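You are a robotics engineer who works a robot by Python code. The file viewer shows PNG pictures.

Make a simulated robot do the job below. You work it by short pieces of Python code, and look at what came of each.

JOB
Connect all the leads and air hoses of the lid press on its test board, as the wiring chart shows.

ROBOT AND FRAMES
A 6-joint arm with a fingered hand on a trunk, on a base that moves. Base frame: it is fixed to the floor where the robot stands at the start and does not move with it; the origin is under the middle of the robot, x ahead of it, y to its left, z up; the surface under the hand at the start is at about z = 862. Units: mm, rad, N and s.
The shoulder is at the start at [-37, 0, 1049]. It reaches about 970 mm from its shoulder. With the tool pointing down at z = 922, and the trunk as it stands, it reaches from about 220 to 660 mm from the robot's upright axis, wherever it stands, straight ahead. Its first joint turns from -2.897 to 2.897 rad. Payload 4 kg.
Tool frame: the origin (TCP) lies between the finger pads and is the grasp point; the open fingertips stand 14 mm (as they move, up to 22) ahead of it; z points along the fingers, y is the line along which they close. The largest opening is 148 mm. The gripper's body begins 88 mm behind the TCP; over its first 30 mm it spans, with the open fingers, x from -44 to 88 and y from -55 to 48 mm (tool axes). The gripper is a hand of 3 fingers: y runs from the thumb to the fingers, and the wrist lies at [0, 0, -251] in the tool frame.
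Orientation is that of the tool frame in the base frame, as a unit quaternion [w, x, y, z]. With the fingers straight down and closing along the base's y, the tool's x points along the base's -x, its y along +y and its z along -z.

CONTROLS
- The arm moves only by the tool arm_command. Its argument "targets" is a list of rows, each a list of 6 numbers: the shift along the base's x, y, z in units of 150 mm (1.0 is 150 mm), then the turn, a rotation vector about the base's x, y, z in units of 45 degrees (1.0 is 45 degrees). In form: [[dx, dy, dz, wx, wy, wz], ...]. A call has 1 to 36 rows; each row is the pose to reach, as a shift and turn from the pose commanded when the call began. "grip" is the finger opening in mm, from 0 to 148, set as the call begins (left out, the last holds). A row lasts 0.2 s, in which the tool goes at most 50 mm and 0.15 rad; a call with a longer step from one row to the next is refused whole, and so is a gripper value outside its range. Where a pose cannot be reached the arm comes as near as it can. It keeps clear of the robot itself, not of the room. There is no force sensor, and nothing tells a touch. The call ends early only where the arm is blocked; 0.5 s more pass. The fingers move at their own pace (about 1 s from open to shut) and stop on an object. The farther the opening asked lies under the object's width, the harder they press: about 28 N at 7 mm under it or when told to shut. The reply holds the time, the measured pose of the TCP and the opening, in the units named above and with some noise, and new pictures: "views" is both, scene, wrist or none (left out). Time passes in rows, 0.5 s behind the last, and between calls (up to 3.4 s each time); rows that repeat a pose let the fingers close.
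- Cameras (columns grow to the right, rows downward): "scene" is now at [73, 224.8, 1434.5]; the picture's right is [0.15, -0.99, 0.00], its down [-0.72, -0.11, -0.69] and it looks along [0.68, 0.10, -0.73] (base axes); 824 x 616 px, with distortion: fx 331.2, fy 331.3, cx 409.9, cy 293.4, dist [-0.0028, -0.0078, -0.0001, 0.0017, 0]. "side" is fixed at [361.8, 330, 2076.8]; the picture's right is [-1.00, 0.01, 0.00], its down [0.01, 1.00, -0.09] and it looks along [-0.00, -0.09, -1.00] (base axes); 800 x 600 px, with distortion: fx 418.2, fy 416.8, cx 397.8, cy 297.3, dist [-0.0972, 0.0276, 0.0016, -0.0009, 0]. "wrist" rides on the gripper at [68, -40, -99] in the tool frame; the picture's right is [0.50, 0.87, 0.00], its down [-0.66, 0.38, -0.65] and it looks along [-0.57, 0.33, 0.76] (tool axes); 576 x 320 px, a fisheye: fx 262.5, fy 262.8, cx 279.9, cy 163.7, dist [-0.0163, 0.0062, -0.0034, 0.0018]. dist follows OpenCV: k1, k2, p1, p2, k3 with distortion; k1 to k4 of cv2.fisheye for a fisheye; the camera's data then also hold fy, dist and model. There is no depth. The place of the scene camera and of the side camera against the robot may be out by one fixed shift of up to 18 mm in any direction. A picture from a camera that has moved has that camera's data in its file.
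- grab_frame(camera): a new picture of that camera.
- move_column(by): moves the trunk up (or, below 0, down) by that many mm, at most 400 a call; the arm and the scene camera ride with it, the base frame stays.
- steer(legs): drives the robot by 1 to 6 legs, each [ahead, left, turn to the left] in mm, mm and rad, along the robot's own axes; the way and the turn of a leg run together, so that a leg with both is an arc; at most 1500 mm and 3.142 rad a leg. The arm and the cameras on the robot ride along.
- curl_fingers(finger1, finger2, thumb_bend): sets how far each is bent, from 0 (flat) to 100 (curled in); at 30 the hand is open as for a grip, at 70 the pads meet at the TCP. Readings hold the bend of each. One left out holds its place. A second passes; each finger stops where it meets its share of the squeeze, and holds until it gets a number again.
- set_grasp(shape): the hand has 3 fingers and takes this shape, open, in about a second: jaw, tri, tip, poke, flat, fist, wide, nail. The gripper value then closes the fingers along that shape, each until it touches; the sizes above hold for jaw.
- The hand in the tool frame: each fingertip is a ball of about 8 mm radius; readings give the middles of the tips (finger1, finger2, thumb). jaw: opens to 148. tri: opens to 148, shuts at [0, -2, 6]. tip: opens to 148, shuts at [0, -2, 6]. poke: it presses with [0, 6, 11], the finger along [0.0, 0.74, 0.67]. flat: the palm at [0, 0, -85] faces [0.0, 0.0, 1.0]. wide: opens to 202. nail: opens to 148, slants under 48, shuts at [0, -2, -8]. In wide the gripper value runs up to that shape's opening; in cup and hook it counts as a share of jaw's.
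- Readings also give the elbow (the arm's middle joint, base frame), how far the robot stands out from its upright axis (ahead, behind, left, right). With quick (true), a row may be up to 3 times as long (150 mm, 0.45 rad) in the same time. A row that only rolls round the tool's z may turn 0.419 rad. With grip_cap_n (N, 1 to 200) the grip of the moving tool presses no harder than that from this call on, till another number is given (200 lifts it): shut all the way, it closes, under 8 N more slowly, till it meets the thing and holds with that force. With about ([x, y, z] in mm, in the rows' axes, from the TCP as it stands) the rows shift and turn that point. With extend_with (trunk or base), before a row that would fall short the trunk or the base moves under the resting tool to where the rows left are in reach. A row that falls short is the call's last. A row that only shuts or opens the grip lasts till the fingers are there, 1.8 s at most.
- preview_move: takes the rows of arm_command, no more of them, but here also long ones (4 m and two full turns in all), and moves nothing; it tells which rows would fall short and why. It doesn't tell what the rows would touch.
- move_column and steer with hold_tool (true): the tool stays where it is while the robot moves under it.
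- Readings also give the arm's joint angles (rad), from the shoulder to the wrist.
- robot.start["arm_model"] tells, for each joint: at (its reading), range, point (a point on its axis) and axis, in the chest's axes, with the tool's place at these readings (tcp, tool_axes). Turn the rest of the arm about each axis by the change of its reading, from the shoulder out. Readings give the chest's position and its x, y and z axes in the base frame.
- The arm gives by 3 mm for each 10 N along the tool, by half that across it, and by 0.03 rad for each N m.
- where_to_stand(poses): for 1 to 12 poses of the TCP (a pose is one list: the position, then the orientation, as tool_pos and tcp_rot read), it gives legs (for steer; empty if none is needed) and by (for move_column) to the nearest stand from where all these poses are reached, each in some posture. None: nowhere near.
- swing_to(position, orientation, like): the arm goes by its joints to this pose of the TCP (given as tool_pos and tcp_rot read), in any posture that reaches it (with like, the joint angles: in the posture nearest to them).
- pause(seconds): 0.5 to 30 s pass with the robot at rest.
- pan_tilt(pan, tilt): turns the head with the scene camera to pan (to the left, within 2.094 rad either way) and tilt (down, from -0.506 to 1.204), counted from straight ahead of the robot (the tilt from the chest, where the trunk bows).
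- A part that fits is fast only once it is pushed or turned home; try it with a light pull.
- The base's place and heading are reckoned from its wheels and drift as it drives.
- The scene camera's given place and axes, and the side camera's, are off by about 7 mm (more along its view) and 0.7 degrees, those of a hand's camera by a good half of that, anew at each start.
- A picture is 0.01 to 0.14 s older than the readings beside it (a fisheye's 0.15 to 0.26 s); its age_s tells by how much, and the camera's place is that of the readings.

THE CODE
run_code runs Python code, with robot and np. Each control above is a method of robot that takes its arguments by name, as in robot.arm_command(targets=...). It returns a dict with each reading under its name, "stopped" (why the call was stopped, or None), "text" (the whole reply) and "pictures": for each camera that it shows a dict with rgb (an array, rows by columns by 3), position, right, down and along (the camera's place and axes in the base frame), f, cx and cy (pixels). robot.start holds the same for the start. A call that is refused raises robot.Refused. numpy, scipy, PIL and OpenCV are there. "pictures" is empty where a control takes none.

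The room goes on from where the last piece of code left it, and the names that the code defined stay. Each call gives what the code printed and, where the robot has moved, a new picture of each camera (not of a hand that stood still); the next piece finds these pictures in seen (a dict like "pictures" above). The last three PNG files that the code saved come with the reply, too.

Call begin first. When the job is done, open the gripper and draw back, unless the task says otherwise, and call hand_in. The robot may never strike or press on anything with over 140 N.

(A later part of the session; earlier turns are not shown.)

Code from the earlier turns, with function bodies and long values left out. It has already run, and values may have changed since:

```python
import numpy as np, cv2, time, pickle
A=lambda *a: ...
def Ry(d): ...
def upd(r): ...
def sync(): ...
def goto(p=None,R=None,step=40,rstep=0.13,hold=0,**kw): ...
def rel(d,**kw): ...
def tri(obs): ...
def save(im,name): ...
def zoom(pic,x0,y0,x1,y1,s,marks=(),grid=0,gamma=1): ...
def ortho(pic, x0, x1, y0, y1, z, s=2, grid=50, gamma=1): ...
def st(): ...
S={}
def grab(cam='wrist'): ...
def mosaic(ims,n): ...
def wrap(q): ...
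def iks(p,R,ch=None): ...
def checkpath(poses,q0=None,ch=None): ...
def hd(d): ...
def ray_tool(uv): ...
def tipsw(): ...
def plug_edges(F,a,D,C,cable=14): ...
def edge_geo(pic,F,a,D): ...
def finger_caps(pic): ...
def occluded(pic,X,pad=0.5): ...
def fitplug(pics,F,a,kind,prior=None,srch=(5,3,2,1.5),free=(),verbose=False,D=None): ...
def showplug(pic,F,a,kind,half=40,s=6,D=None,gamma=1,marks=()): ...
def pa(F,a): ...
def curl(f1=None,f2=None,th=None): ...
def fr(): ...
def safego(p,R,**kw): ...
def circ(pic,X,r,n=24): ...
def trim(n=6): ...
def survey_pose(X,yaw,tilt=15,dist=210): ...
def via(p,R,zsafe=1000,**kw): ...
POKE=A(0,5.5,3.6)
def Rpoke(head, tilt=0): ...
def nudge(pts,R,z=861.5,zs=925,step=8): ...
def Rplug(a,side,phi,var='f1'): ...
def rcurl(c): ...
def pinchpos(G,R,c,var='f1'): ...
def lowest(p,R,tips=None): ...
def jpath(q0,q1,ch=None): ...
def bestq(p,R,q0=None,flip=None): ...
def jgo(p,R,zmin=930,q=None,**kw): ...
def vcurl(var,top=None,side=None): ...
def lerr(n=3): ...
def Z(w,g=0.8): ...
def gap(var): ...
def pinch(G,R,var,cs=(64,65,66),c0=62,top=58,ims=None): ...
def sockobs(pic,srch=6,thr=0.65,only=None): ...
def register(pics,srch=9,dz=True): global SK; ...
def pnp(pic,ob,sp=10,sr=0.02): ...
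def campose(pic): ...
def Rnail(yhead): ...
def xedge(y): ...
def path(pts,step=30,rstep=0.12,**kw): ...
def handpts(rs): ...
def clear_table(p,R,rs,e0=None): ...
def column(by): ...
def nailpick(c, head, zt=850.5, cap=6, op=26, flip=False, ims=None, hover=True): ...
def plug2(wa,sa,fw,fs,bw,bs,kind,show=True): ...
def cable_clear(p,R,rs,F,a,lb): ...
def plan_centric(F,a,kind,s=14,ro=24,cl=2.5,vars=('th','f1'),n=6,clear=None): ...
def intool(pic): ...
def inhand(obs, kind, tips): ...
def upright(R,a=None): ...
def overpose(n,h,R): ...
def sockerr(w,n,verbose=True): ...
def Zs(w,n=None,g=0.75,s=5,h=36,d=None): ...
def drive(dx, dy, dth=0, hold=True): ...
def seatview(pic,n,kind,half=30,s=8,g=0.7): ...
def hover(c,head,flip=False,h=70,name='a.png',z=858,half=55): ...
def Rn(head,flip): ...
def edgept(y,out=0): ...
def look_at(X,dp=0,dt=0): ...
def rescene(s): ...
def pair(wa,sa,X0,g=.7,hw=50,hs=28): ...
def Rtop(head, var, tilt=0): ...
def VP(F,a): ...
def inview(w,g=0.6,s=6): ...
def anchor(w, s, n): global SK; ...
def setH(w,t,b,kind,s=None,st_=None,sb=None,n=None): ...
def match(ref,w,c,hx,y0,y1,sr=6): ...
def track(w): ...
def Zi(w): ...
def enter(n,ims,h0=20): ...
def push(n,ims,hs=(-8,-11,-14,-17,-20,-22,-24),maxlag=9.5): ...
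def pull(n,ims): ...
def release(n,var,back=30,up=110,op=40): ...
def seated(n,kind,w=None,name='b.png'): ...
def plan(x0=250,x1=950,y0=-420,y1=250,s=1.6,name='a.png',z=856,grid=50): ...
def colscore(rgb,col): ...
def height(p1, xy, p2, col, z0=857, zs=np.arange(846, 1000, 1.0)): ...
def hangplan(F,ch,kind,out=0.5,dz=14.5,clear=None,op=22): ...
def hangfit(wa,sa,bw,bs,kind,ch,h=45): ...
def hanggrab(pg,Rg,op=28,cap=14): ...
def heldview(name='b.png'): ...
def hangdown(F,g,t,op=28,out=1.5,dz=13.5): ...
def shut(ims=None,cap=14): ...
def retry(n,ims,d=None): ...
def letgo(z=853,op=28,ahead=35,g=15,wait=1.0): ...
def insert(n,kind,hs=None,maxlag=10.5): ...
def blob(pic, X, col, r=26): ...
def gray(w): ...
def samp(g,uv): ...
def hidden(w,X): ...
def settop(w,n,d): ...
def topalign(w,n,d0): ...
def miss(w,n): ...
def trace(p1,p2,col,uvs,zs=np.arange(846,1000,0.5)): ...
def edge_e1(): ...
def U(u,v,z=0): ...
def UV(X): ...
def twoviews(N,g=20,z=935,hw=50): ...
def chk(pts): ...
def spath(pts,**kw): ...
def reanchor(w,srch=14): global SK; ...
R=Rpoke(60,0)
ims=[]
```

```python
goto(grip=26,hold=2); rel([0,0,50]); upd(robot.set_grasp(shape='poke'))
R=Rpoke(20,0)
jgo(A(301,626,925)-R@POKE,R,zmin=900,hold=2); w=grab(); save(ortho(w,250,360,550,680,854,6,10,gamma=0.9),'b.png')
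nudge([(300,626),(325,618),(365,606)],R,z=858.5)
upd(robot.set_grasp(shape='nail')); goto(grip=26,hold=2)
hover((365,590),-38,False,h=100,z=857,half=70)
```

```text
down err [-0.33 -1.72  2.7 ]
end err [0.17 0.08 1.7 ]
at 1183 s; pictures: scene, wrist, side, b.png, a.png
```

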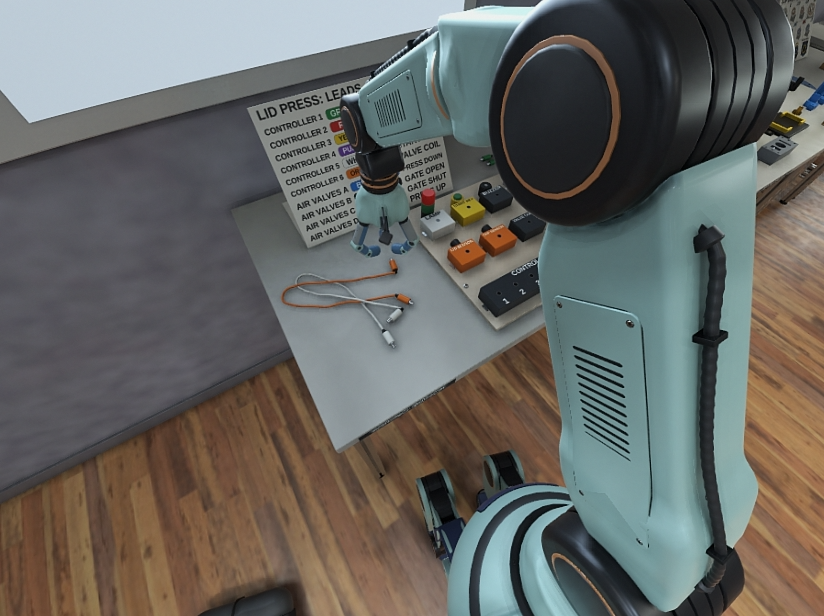

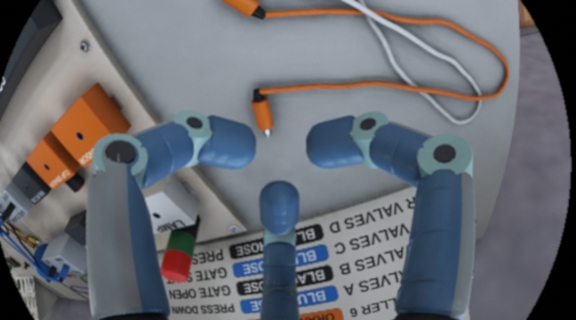

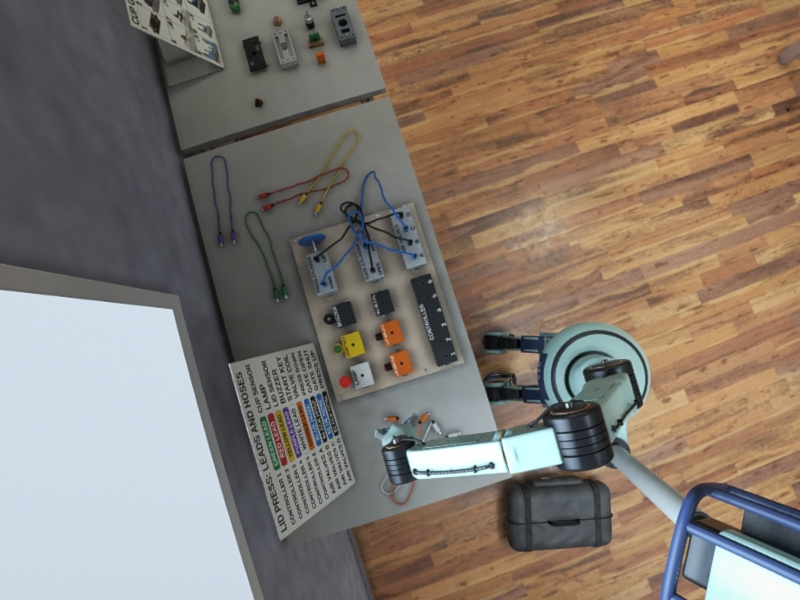

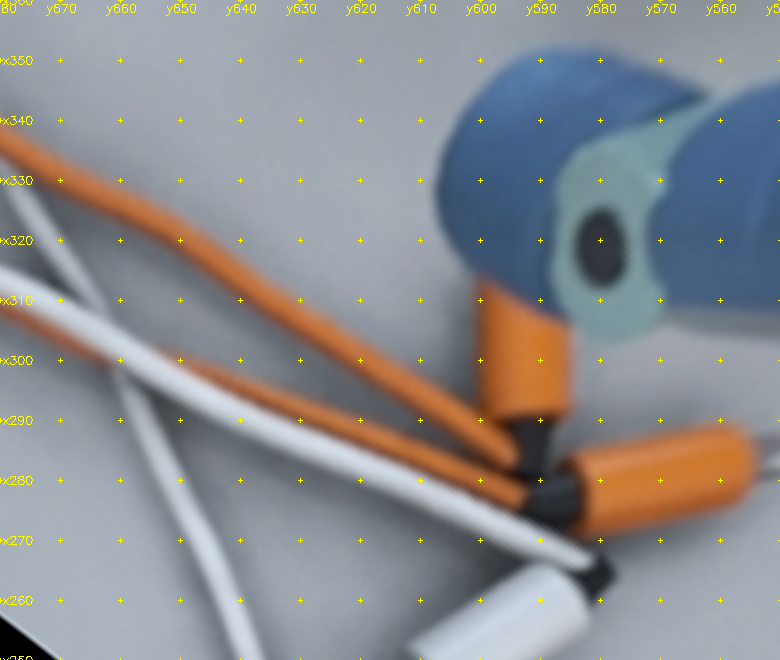

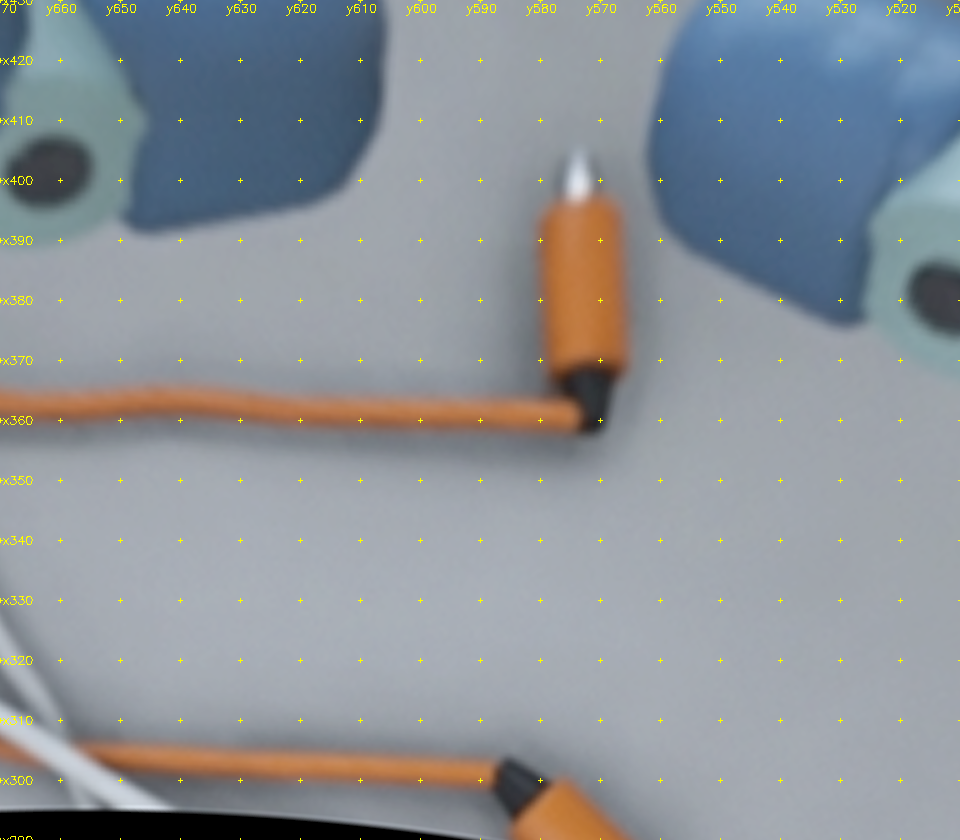

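```python
goto(grip=20,hold=2); jgo(A(362,627,925),Rn(-90,False),zmin=900)
ims=[]; nailpick((362,627),-90,zt=848,flip=False,op=20,cap=7,ims=ims)
rel([0,0,24],step=6,hold=1); ims.append(Z(grab())); fr()
save(mosaic(ims,3),'a.png')
```

```text
e [0.1  0.23 1.23] down [-0.3  0.1  2. ]
r [18.12 18.31 17.3 ] z [-7.8 -8.1 -8.4] bend [70.0, 70.0, 58.0] world z [857.76 858.15 858.4 ]
width 0.7
r [10.45  9.72  7.8 ] z [-8.6 -7.2 -8.1] bend [73.0, 73.0, 64.0] world z [859.29 857.94 858.78]
r [9.94 9.72 7.7 ] z [-6.9 -7.2 -7.4] bend [73.0, 73.0, 64.0] world z [878.69 879.04 879.18]
at 1194 s; pictures: scene, wrist, side, a.png
```

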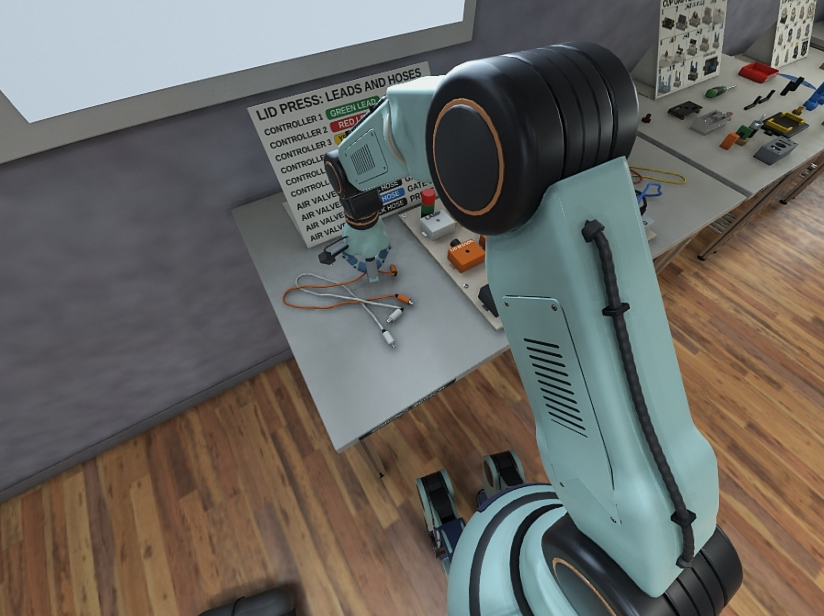

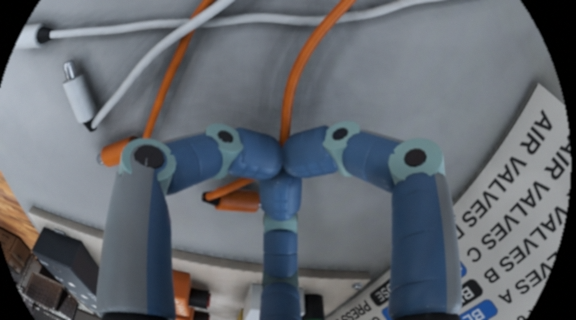

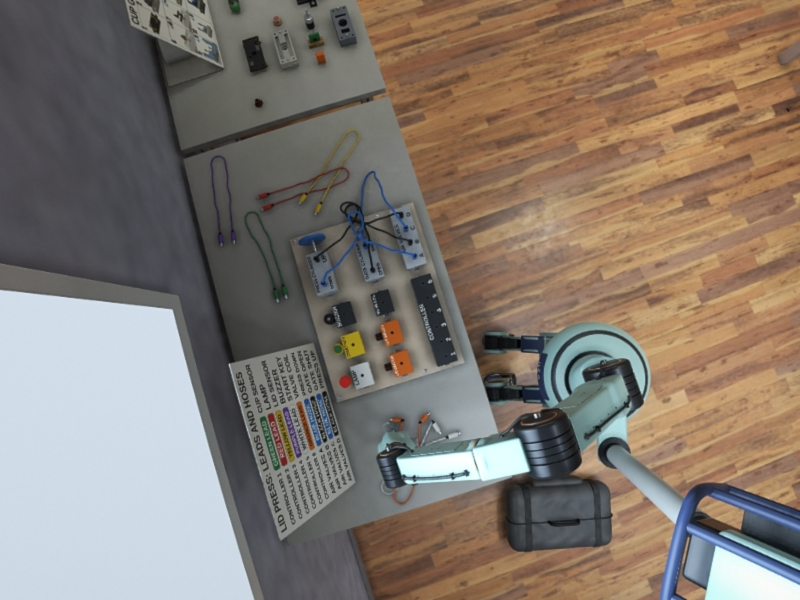

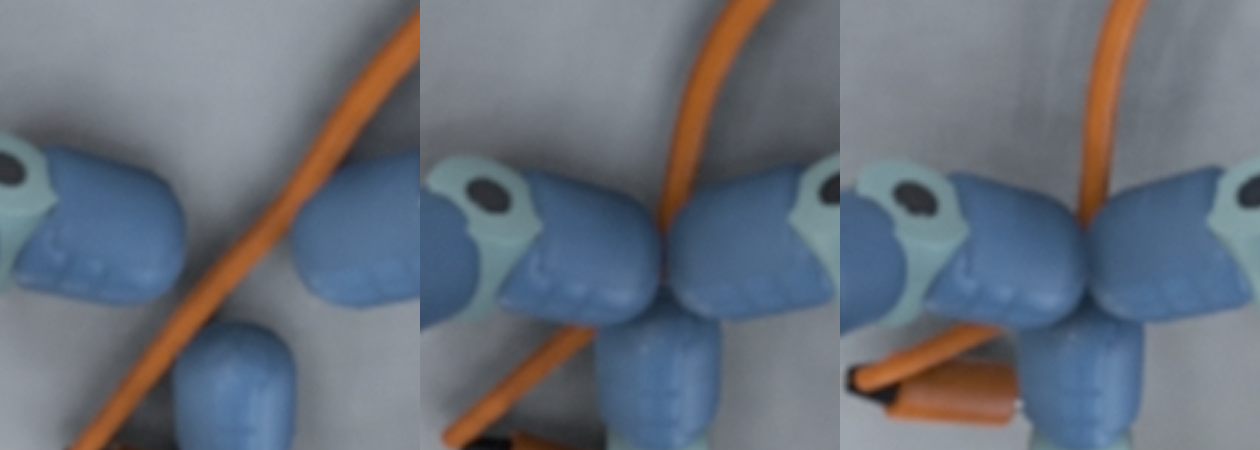

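```python
ims=[]; rel([0,10,50],step=12,hold=2); ims.append(Z(grab())); fr(); rel([-10,20,60],step=12,hold=2); ims.append(Z(grab())); fr(); upd(robot.pause(seconds=5)); ims.append(Z(grab())); fr()
save(mosaic(ims,3),'a.png')
```

```text
r [9.6  9.72 7.7 ] z [-7.2 -7.2 -7.4] bend [73.0, 73.0, 64.0] world z [927.79 927.84 927.98]
r [9.6  9.72 8.  ] z [-7.2 -7.2 -8.4] bend [73.0, 73.0, 64.0] world z [988.79 988.84 989.98]
r [9.6  9.72 8.  ] z [-7.2 -7.2 -8.4] bend [73.0, 73.0, 64.0] world z [988.49 988.54 989.68]
at 1202 s; pictures: scene, wrist, side, a.png
```

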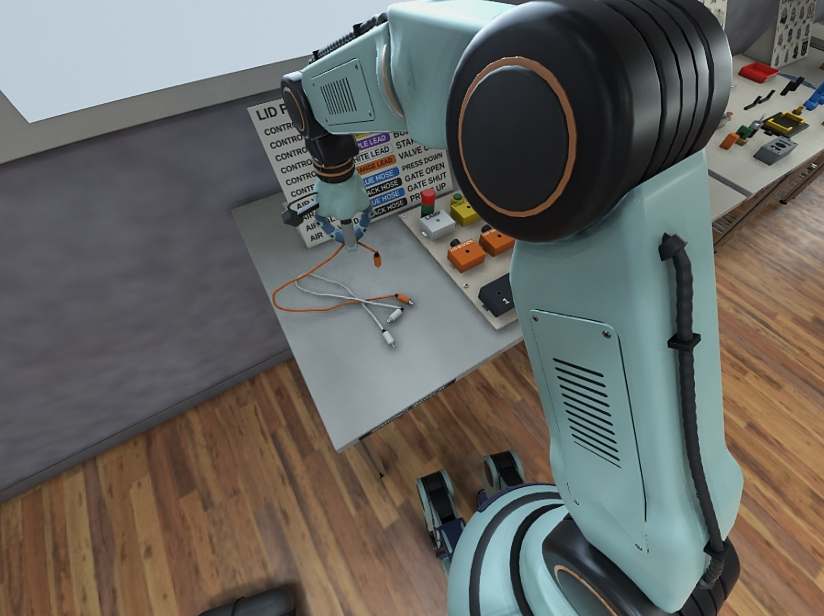

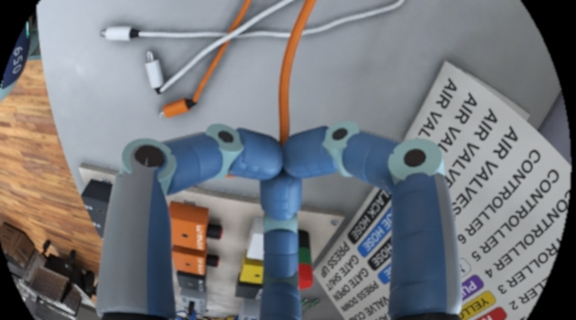

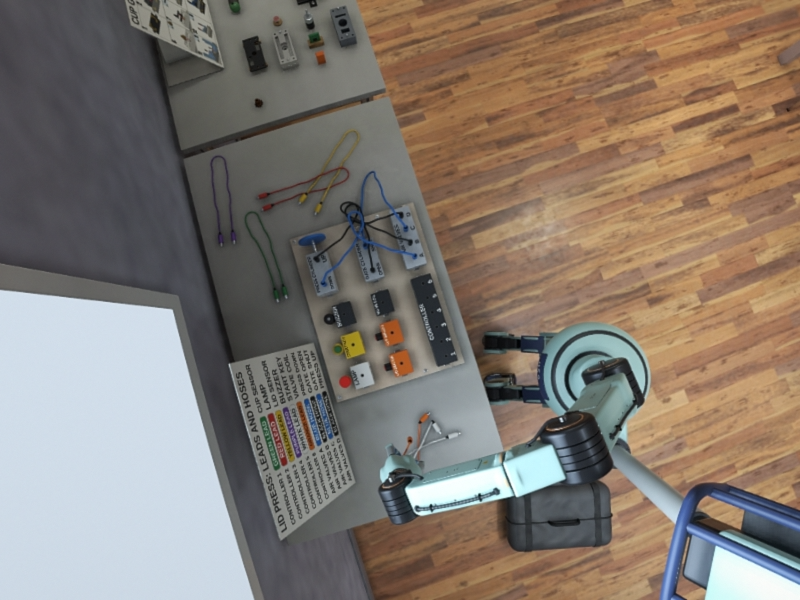

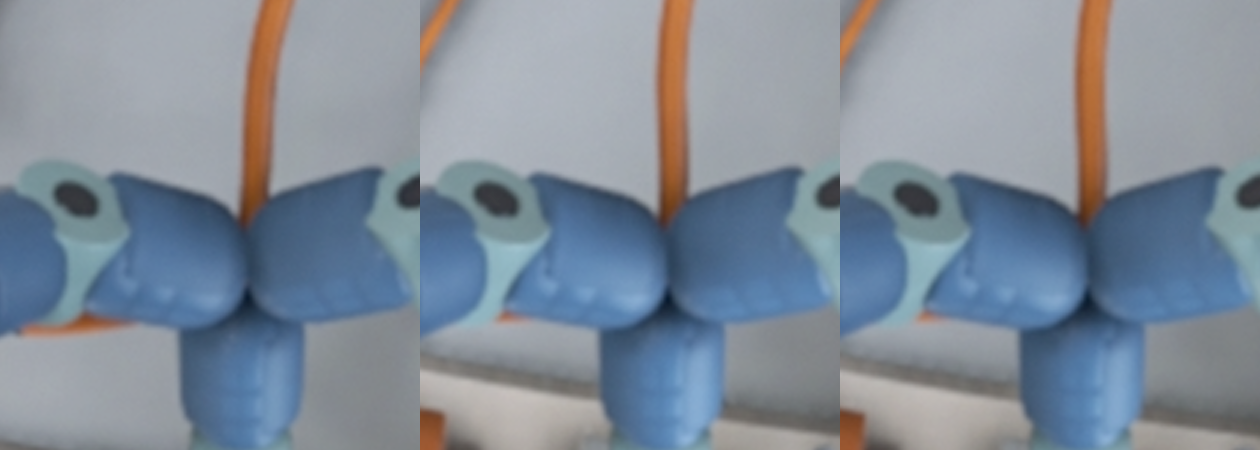

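```python
Rb=Rn(-90,False)
spath([(A(340,660,1130),Rb),(A(335,640,1230),Ry(-10)@Rb),(A(340,615,1300),Ry(-20)@Rb)],step=14)
upd(robot.move_column(by=100)); sync(); upd(robot.pause(seconds=2)); fr()
s=rescene(grab('scene')); sd=grab('side')
save(np.hstack([zoom(s,270,230,440,390,5,grid=20,gamma=0.9),zoom(sd,350,380,490,540,5,grid=20,gamma=0.9)]),'a.png')
```

```text
r [9.6  9.72 8.  ] z [-7.2 -7.2 -8.4] bend [73.0, 73.0, 64.0] world z [1409.31 1409.06 1405.74]
scene pnp 12 [-4.3  -3.09  4.23  0.6   2.26  3.33] 0.07
at 1212 s; pictures: scene, wrist, side, a.png
```

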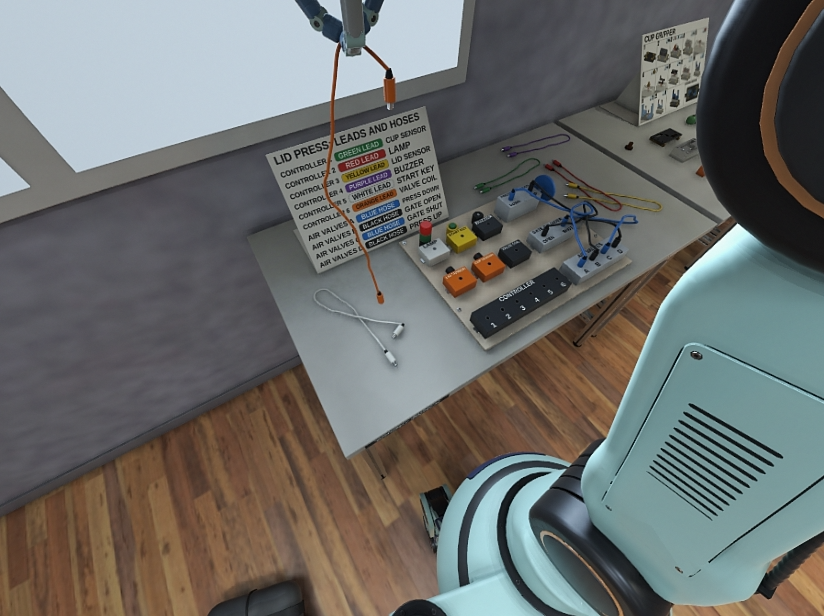

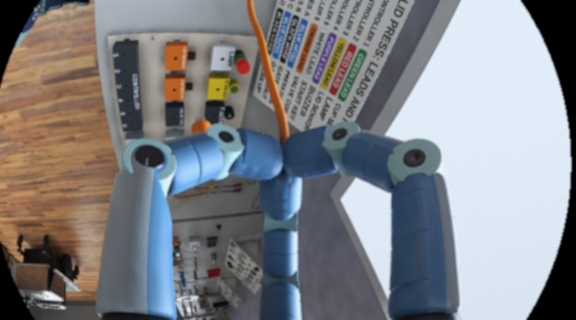

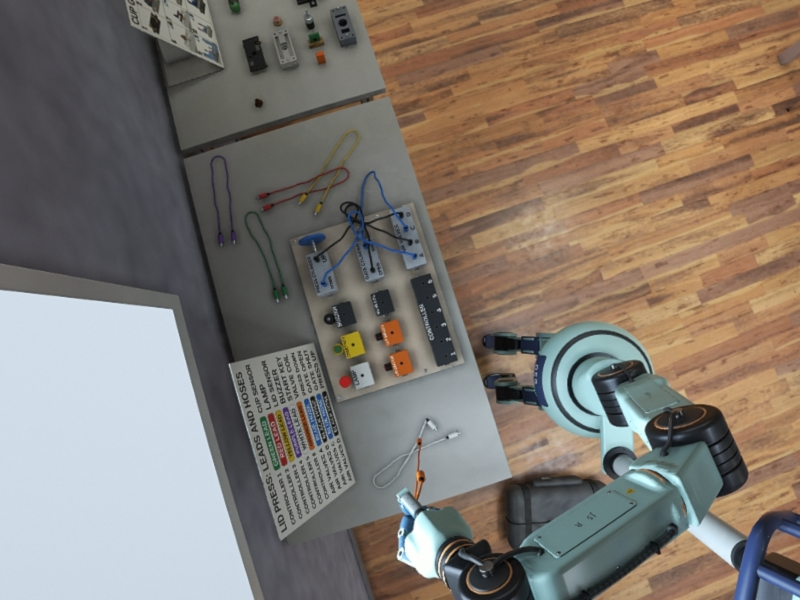

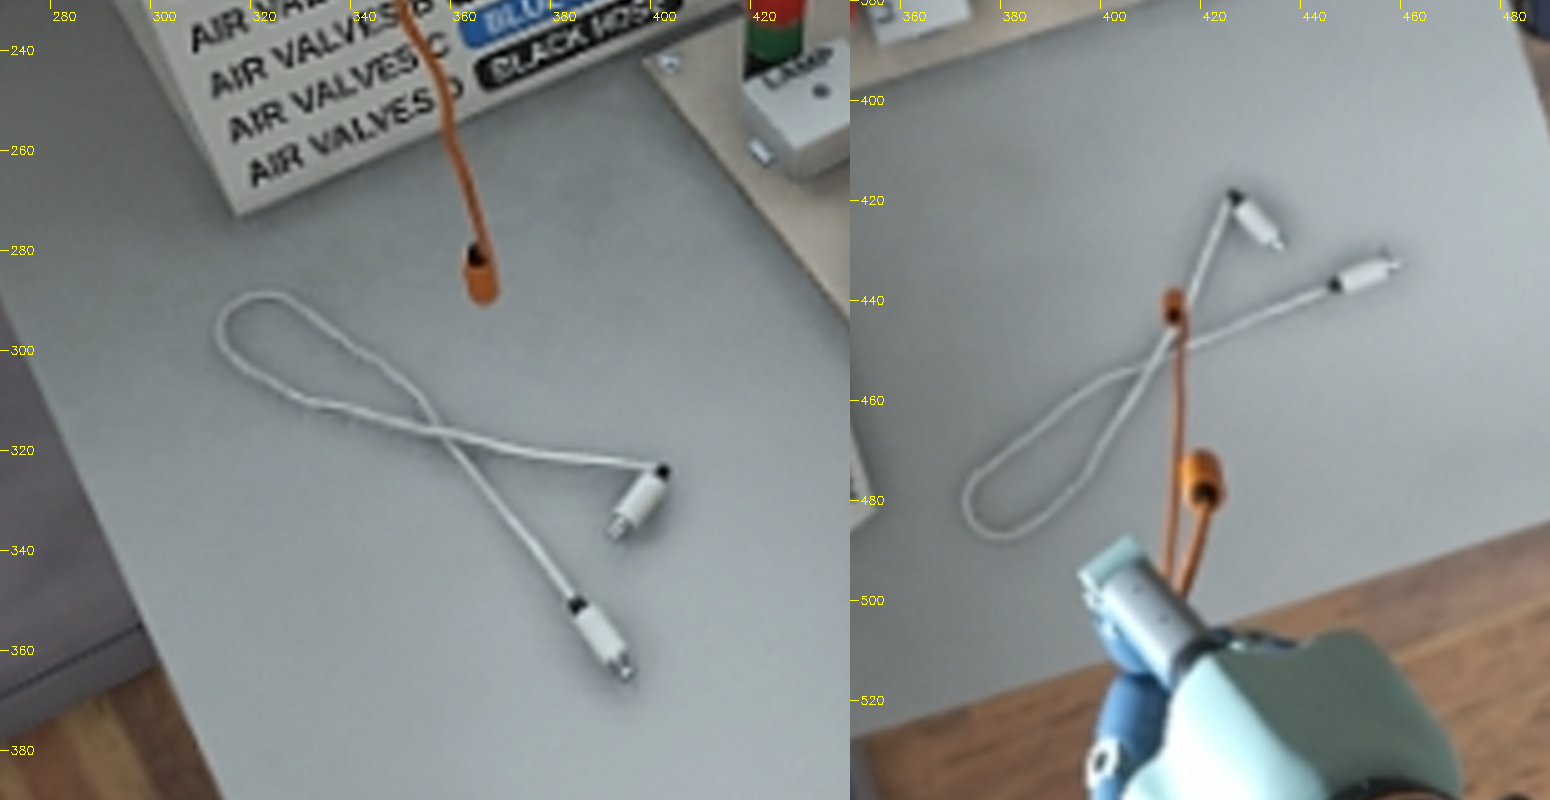

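```python
L,res=tri([(s,(366.5,288)),(sd,(414.5,439))]); print(L,res,L-S['p'])
Rl=Rn(-145,False); off=A(0,0,(L-S['p'])[2])
p1=A(430,565,850)-off
spath([(A(420,570,1385),Ry(-25)@Rl)],step=12,rstep=0.07); upd(robot.pause(seconds=2))
spath([(p1+A(0,0,10),Ry(-22)@Rl),(A(390,560,p1[2]-45),Ry(-18)@Rl),(A(300,545,1200),Ry(-8)@Rl),(A(240,530,1120),Rl)],step=14)
column(-100); drive(-120,50)
pe=edgept(490,-6)
spath([(A(160,510,1010),Rl),(pe+A(-8,0,935),Rl),(pe+A(0,0,862),Rl)],step=14); goto(hold=2); look_at([200,480,850]); fr()
```

```text
[323.47 624.9  961.35] [20.12 20.12] [ -16.53   10.5  -439.25]
[-202.7, 470.2, 1051.7] [-199.0, 118.0]
[-252.7, 519.8, 0.007] [242.5, 529.6, 1121.7] [-0.012, 0.236, 0.0, 1.272, -0.002, 1.45, 0.981]
r [10.47  9.72  8.1 ] z [-7.3 -7.2 -7.6] bend [73.0, 73.0, 64.0] world z [868.94 868.77 869.19]
at 1241 s; pictures: scene, wrist, side
```

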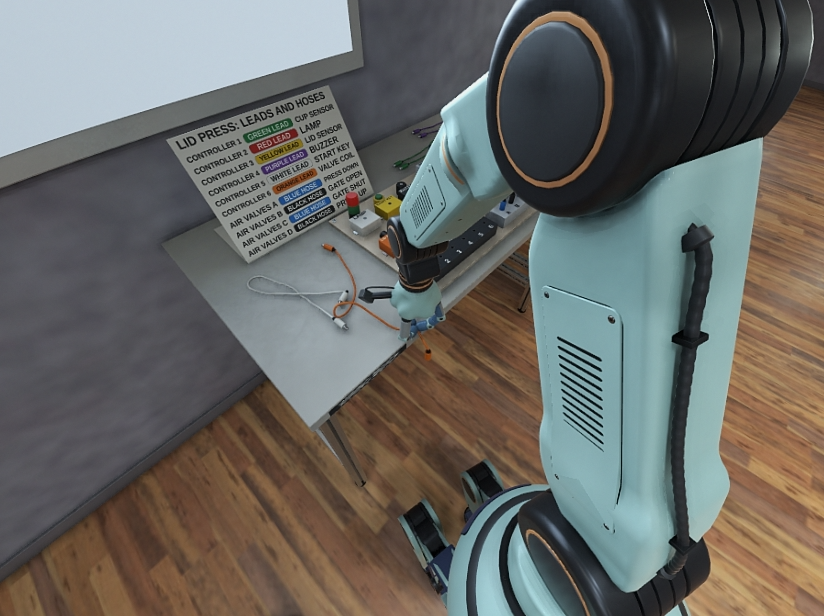

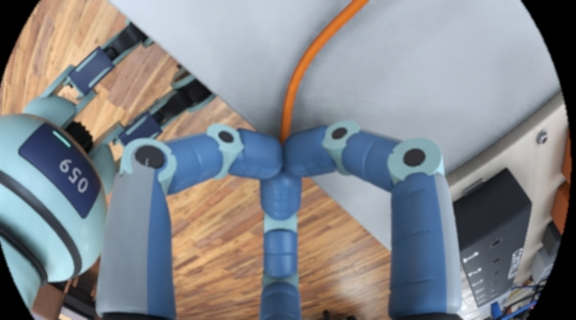

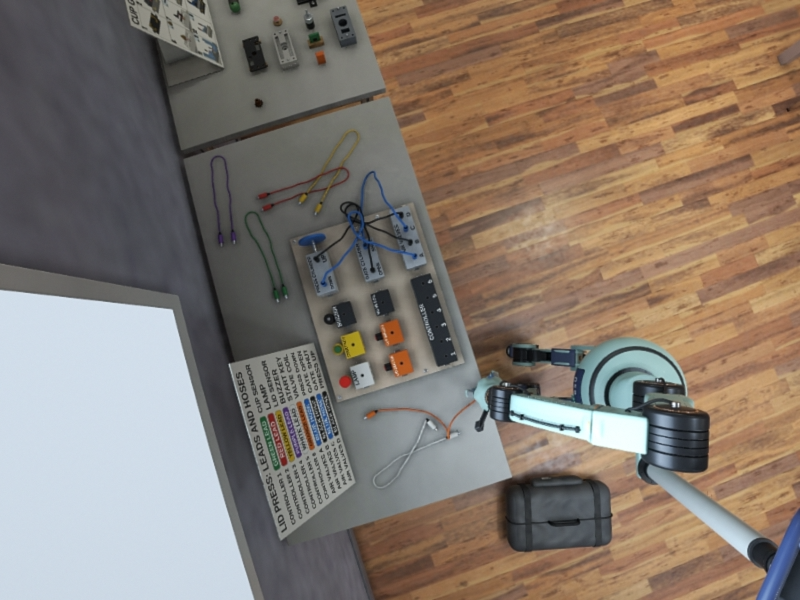

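```python
rel([0,0,-11],step=4,hold=1); goto(grip=26,hold=4); rel([0,0,70],step=15); upd(robot.pause(seconds=1.5))
s=rescene(grab('scene')); save(zoom(s,300,230,480,400,5,grid=20,gamma=0.9),'b.png')
N=edgept(485,25)+A(0,0,815)
wa,wb=twoviews(N,g=20,z=925)
```

```text
scene pnp 6 [-2.3  -2.37  2.77  0.39  1.3   2.66] 0.11
at 1254 s; pictures: scene, wrist, side, b.png, a.png
```

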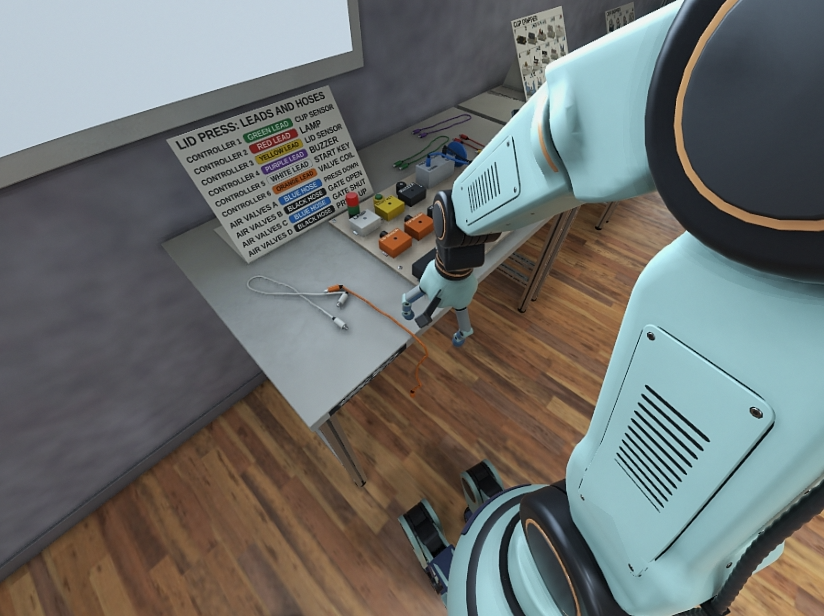

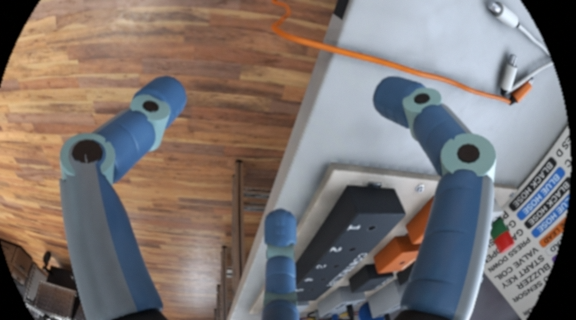

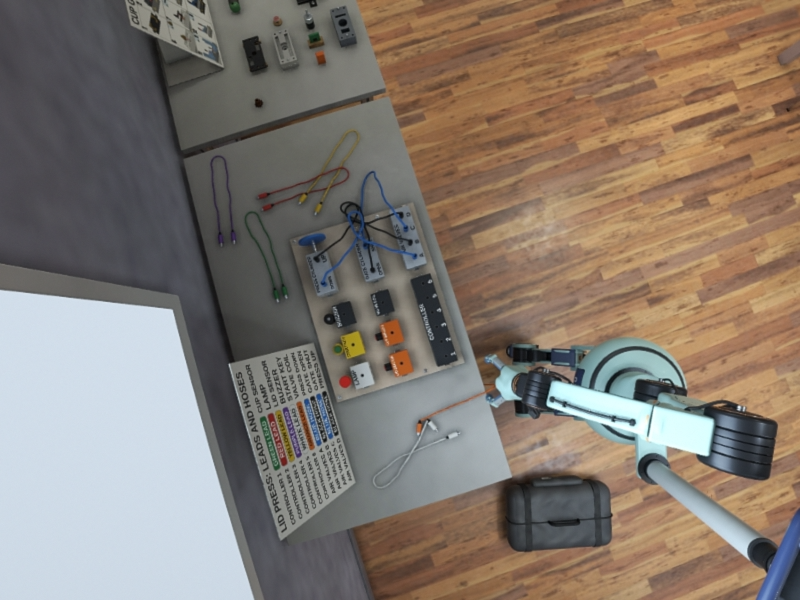

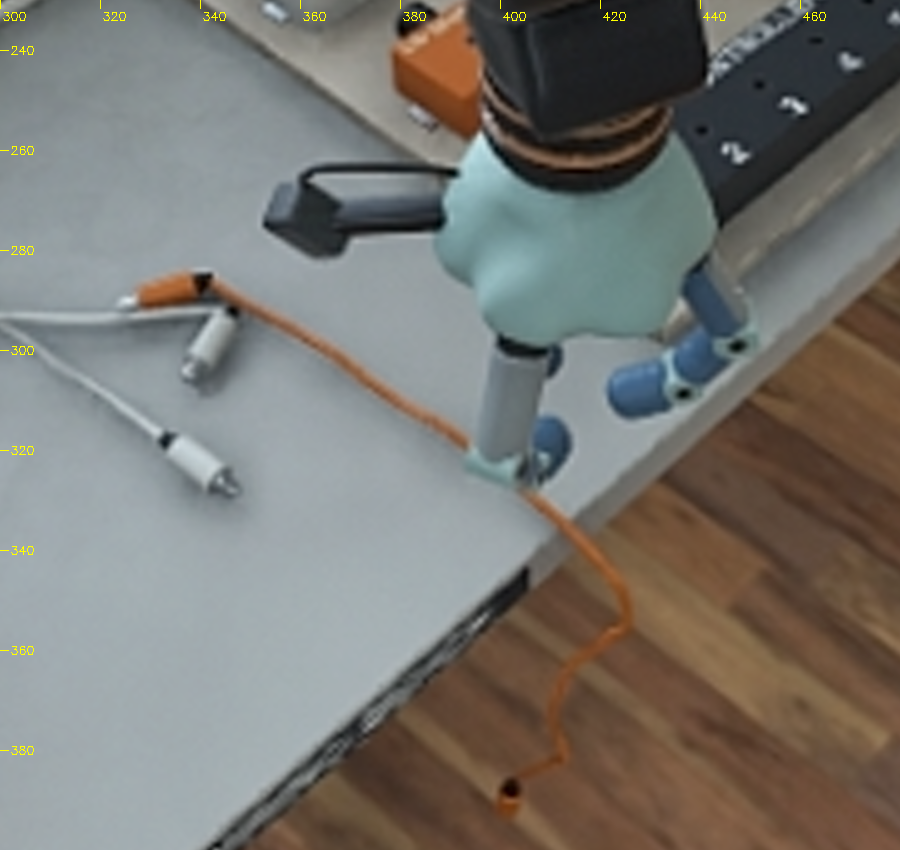

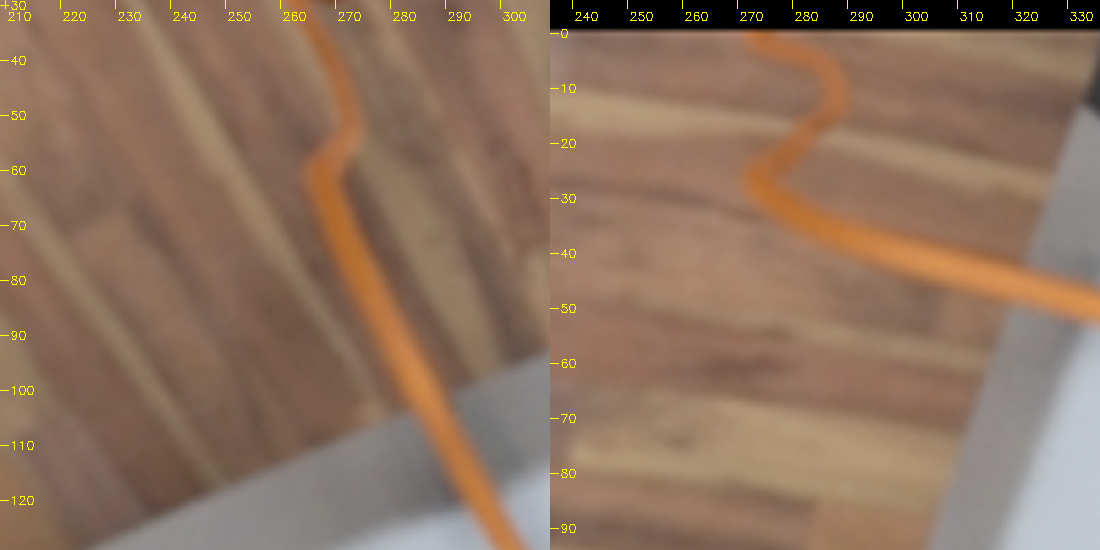

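```python
rel([30,0,20]); upd(robot.set_grasp(shape='nail')); goto(grip=22,hold=2)
for fl in (False,True): print(fl,iks(A(215,555,850),Rn(27,fl))[:1])
hover((215,555),27,True,h=75,z=853,half=70); st()
```

```text
False [array([-0.06,  0.44,  1.79, -0.02,  0.73, -1.96])]
True [array([-0.06,  0.44,  1.79, -0.02,  0.73,  1.18])]
p [224.1 565.4 923.5] err [ 2.56  0.34 -1.5 ] rerr [ 0.11  0.03 -0.29] q [-0.084, 0.339, 0.0, 1.707, -0.019, 0.915, 1.204] tips [[17.6, 10.1, -8.1], [-16.4, 9.5, -8.2], [0.2, -18.8, -8.3]] t 1261.1
at 1261 s; pictures: scene, wrist, side, a.png
```

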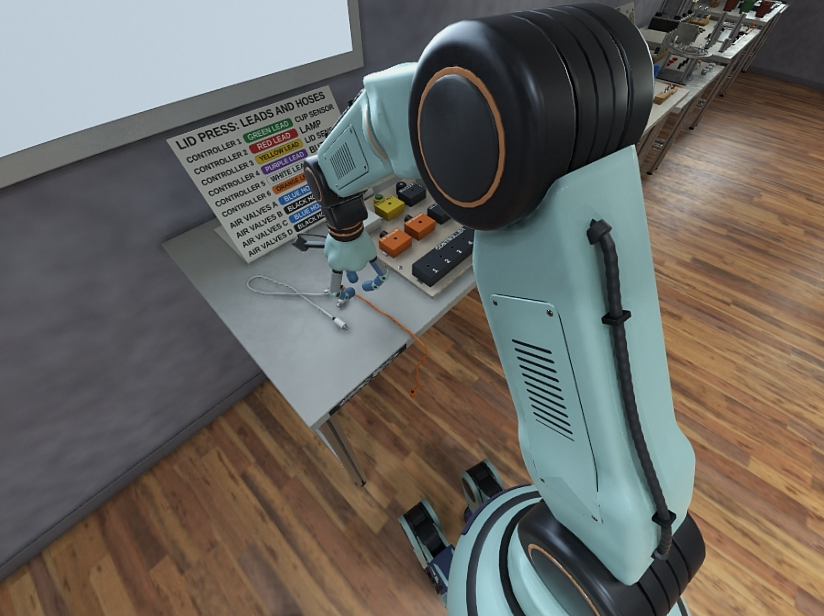

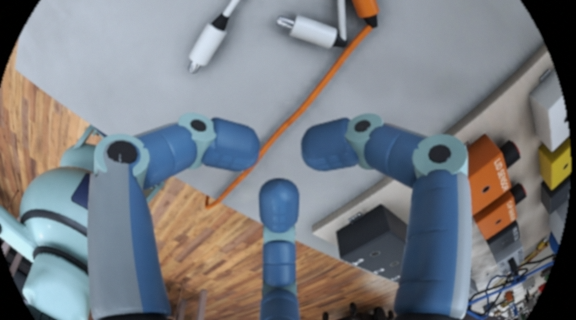

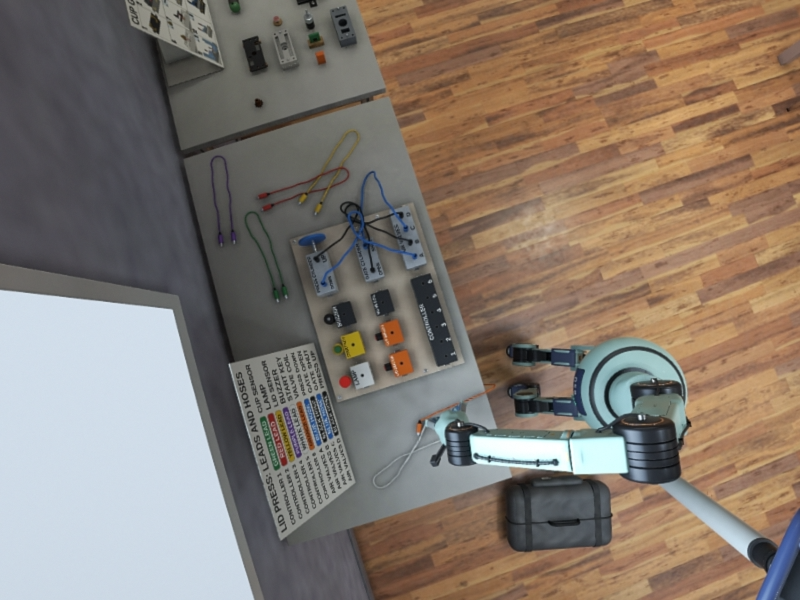

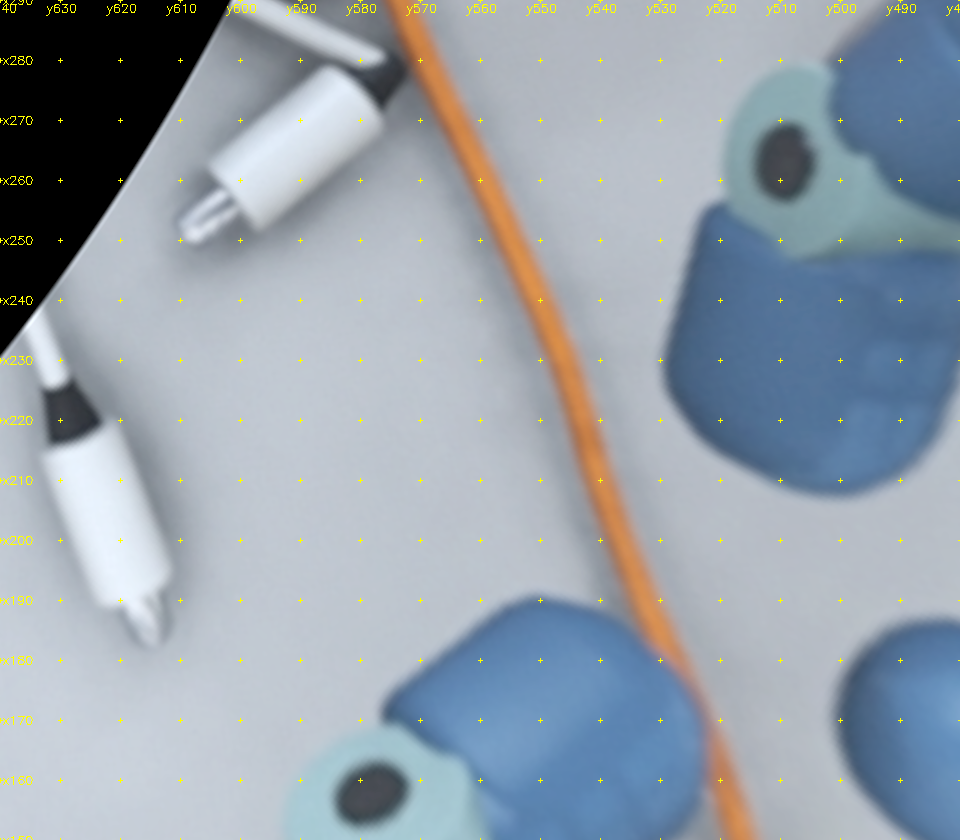

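```python
import inspect
import glob
fs=sorted(glob.glob('/workdir/runs/start0/lib*.py'),key=lambda s:(len(s),s))
import re
def src(name):
    out=None
    for f in fs:
        t=open(f).read()
        for m in re.finditer(r'^def '+name+r'\(.*?(?=^\S|\Z)',t,flags=re.S|re.M): out=(f,m.group(0))
    return out
for n in ['nailpick','spath','twoviews','letgo','hangfit','hangdown','shut','heldview','setH']:
    o=src(n); print(o[1] if o else n+' none')
```

```text
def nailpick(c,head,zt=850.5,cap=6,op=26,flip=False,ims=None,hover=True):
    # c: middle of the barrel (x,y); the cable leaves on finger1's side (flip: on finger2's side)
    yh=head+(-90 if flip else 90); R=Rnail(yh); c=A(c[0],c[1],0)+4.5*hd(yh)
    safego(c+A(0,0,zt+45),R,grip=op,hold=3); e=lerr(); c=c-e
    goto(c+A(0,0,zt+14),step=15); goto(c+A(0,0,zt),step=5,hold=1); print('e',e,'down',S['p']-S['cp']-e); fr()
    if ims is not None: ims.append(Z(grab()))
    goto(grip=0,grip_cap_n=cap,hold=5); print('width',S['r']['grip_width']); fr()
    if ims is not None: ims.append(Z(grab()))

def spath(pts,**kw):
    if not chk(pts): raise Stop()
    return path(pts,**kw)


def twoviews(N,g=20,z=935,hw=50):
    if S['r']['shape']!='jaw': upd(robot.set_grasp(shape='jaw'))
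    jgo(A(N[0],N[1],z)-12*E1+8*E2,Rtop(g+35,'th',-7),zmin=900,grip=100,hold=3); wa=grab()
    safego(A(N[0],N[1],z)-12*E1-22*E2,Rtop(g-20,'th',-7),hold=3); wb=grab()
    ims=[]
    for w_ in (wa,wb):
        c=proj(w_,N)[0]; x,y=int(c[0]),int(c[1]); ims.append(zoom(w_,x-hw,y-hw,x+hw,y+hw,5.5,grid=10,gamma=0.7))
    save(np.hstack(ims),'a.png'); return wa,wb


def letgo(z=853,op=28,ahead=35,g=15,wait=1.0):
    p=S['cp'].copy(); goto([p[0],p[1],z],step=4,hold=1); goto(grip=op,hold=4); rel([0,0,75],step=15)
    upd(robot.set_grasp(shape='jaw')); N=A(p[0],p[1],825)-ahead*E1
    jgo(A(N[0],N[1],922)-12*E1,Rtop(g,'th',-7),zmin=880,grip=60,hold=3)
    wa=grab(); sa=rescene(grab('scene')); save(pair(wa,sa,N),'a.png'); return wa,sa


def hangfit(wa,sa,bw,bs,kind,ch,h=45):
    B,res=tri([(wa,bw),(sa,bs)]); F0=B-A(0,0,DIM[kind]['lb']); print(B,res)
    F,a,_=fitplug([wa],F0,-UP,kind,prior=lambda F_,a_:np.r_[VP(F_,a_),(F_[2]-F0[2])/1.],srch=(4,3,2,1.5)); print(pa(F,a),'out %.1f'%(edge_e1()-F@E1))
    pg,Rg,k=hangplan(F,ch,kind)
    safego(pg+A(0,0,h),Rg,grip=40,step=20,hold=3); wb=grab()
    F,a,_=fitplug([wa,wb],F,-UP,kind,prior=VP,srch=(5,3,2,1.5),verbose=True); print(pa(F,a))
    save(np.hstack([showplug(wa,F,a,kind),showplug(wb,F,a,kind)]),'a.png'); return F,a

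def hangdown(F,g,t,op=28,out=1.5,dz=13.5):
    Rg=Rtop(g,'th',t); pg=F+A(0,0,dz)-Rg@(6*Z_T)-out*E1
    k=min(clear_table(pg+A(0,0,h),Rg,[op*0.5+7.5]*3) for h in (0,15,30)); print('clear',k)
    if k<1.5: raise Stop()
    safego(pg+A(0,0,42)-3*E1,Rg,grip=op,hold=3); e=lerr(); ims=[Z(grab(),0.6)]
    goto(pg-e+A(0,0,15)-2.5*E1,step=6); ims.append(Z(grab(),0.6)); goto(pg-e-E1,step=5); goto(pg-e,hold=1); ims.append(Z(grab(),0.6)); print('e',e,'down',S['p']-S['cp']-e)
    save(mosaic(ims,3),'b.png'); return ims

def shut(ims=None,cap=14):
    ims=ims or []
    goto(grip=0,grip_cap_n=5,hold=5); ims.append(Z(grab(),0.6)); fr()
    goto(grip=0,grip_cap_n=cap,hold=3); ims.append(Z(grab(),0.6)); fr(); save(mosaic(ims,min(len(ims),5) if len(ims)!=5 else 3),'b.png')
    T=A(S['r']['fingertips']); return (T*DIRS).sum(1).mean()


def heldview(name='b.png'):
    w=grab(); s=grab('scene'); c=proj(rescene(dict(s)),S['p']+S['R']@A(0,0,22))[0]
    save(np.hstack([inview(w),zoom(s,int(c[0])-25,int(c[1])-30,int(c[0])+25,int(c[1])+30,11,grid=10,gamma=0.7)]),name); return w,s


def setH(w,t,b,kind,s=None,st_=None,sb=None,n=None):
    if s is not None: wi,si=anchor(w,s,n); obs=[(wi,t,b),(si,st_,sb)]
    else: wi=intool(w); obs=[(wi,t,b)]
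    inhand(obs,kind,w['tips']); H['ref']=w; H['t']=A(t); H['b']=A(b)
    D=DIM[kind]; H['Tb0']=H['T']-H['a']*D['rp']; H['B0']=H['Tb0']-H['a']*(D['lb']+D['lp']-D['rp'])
at 1261 s; pictures: none, as the robot has not moved
```

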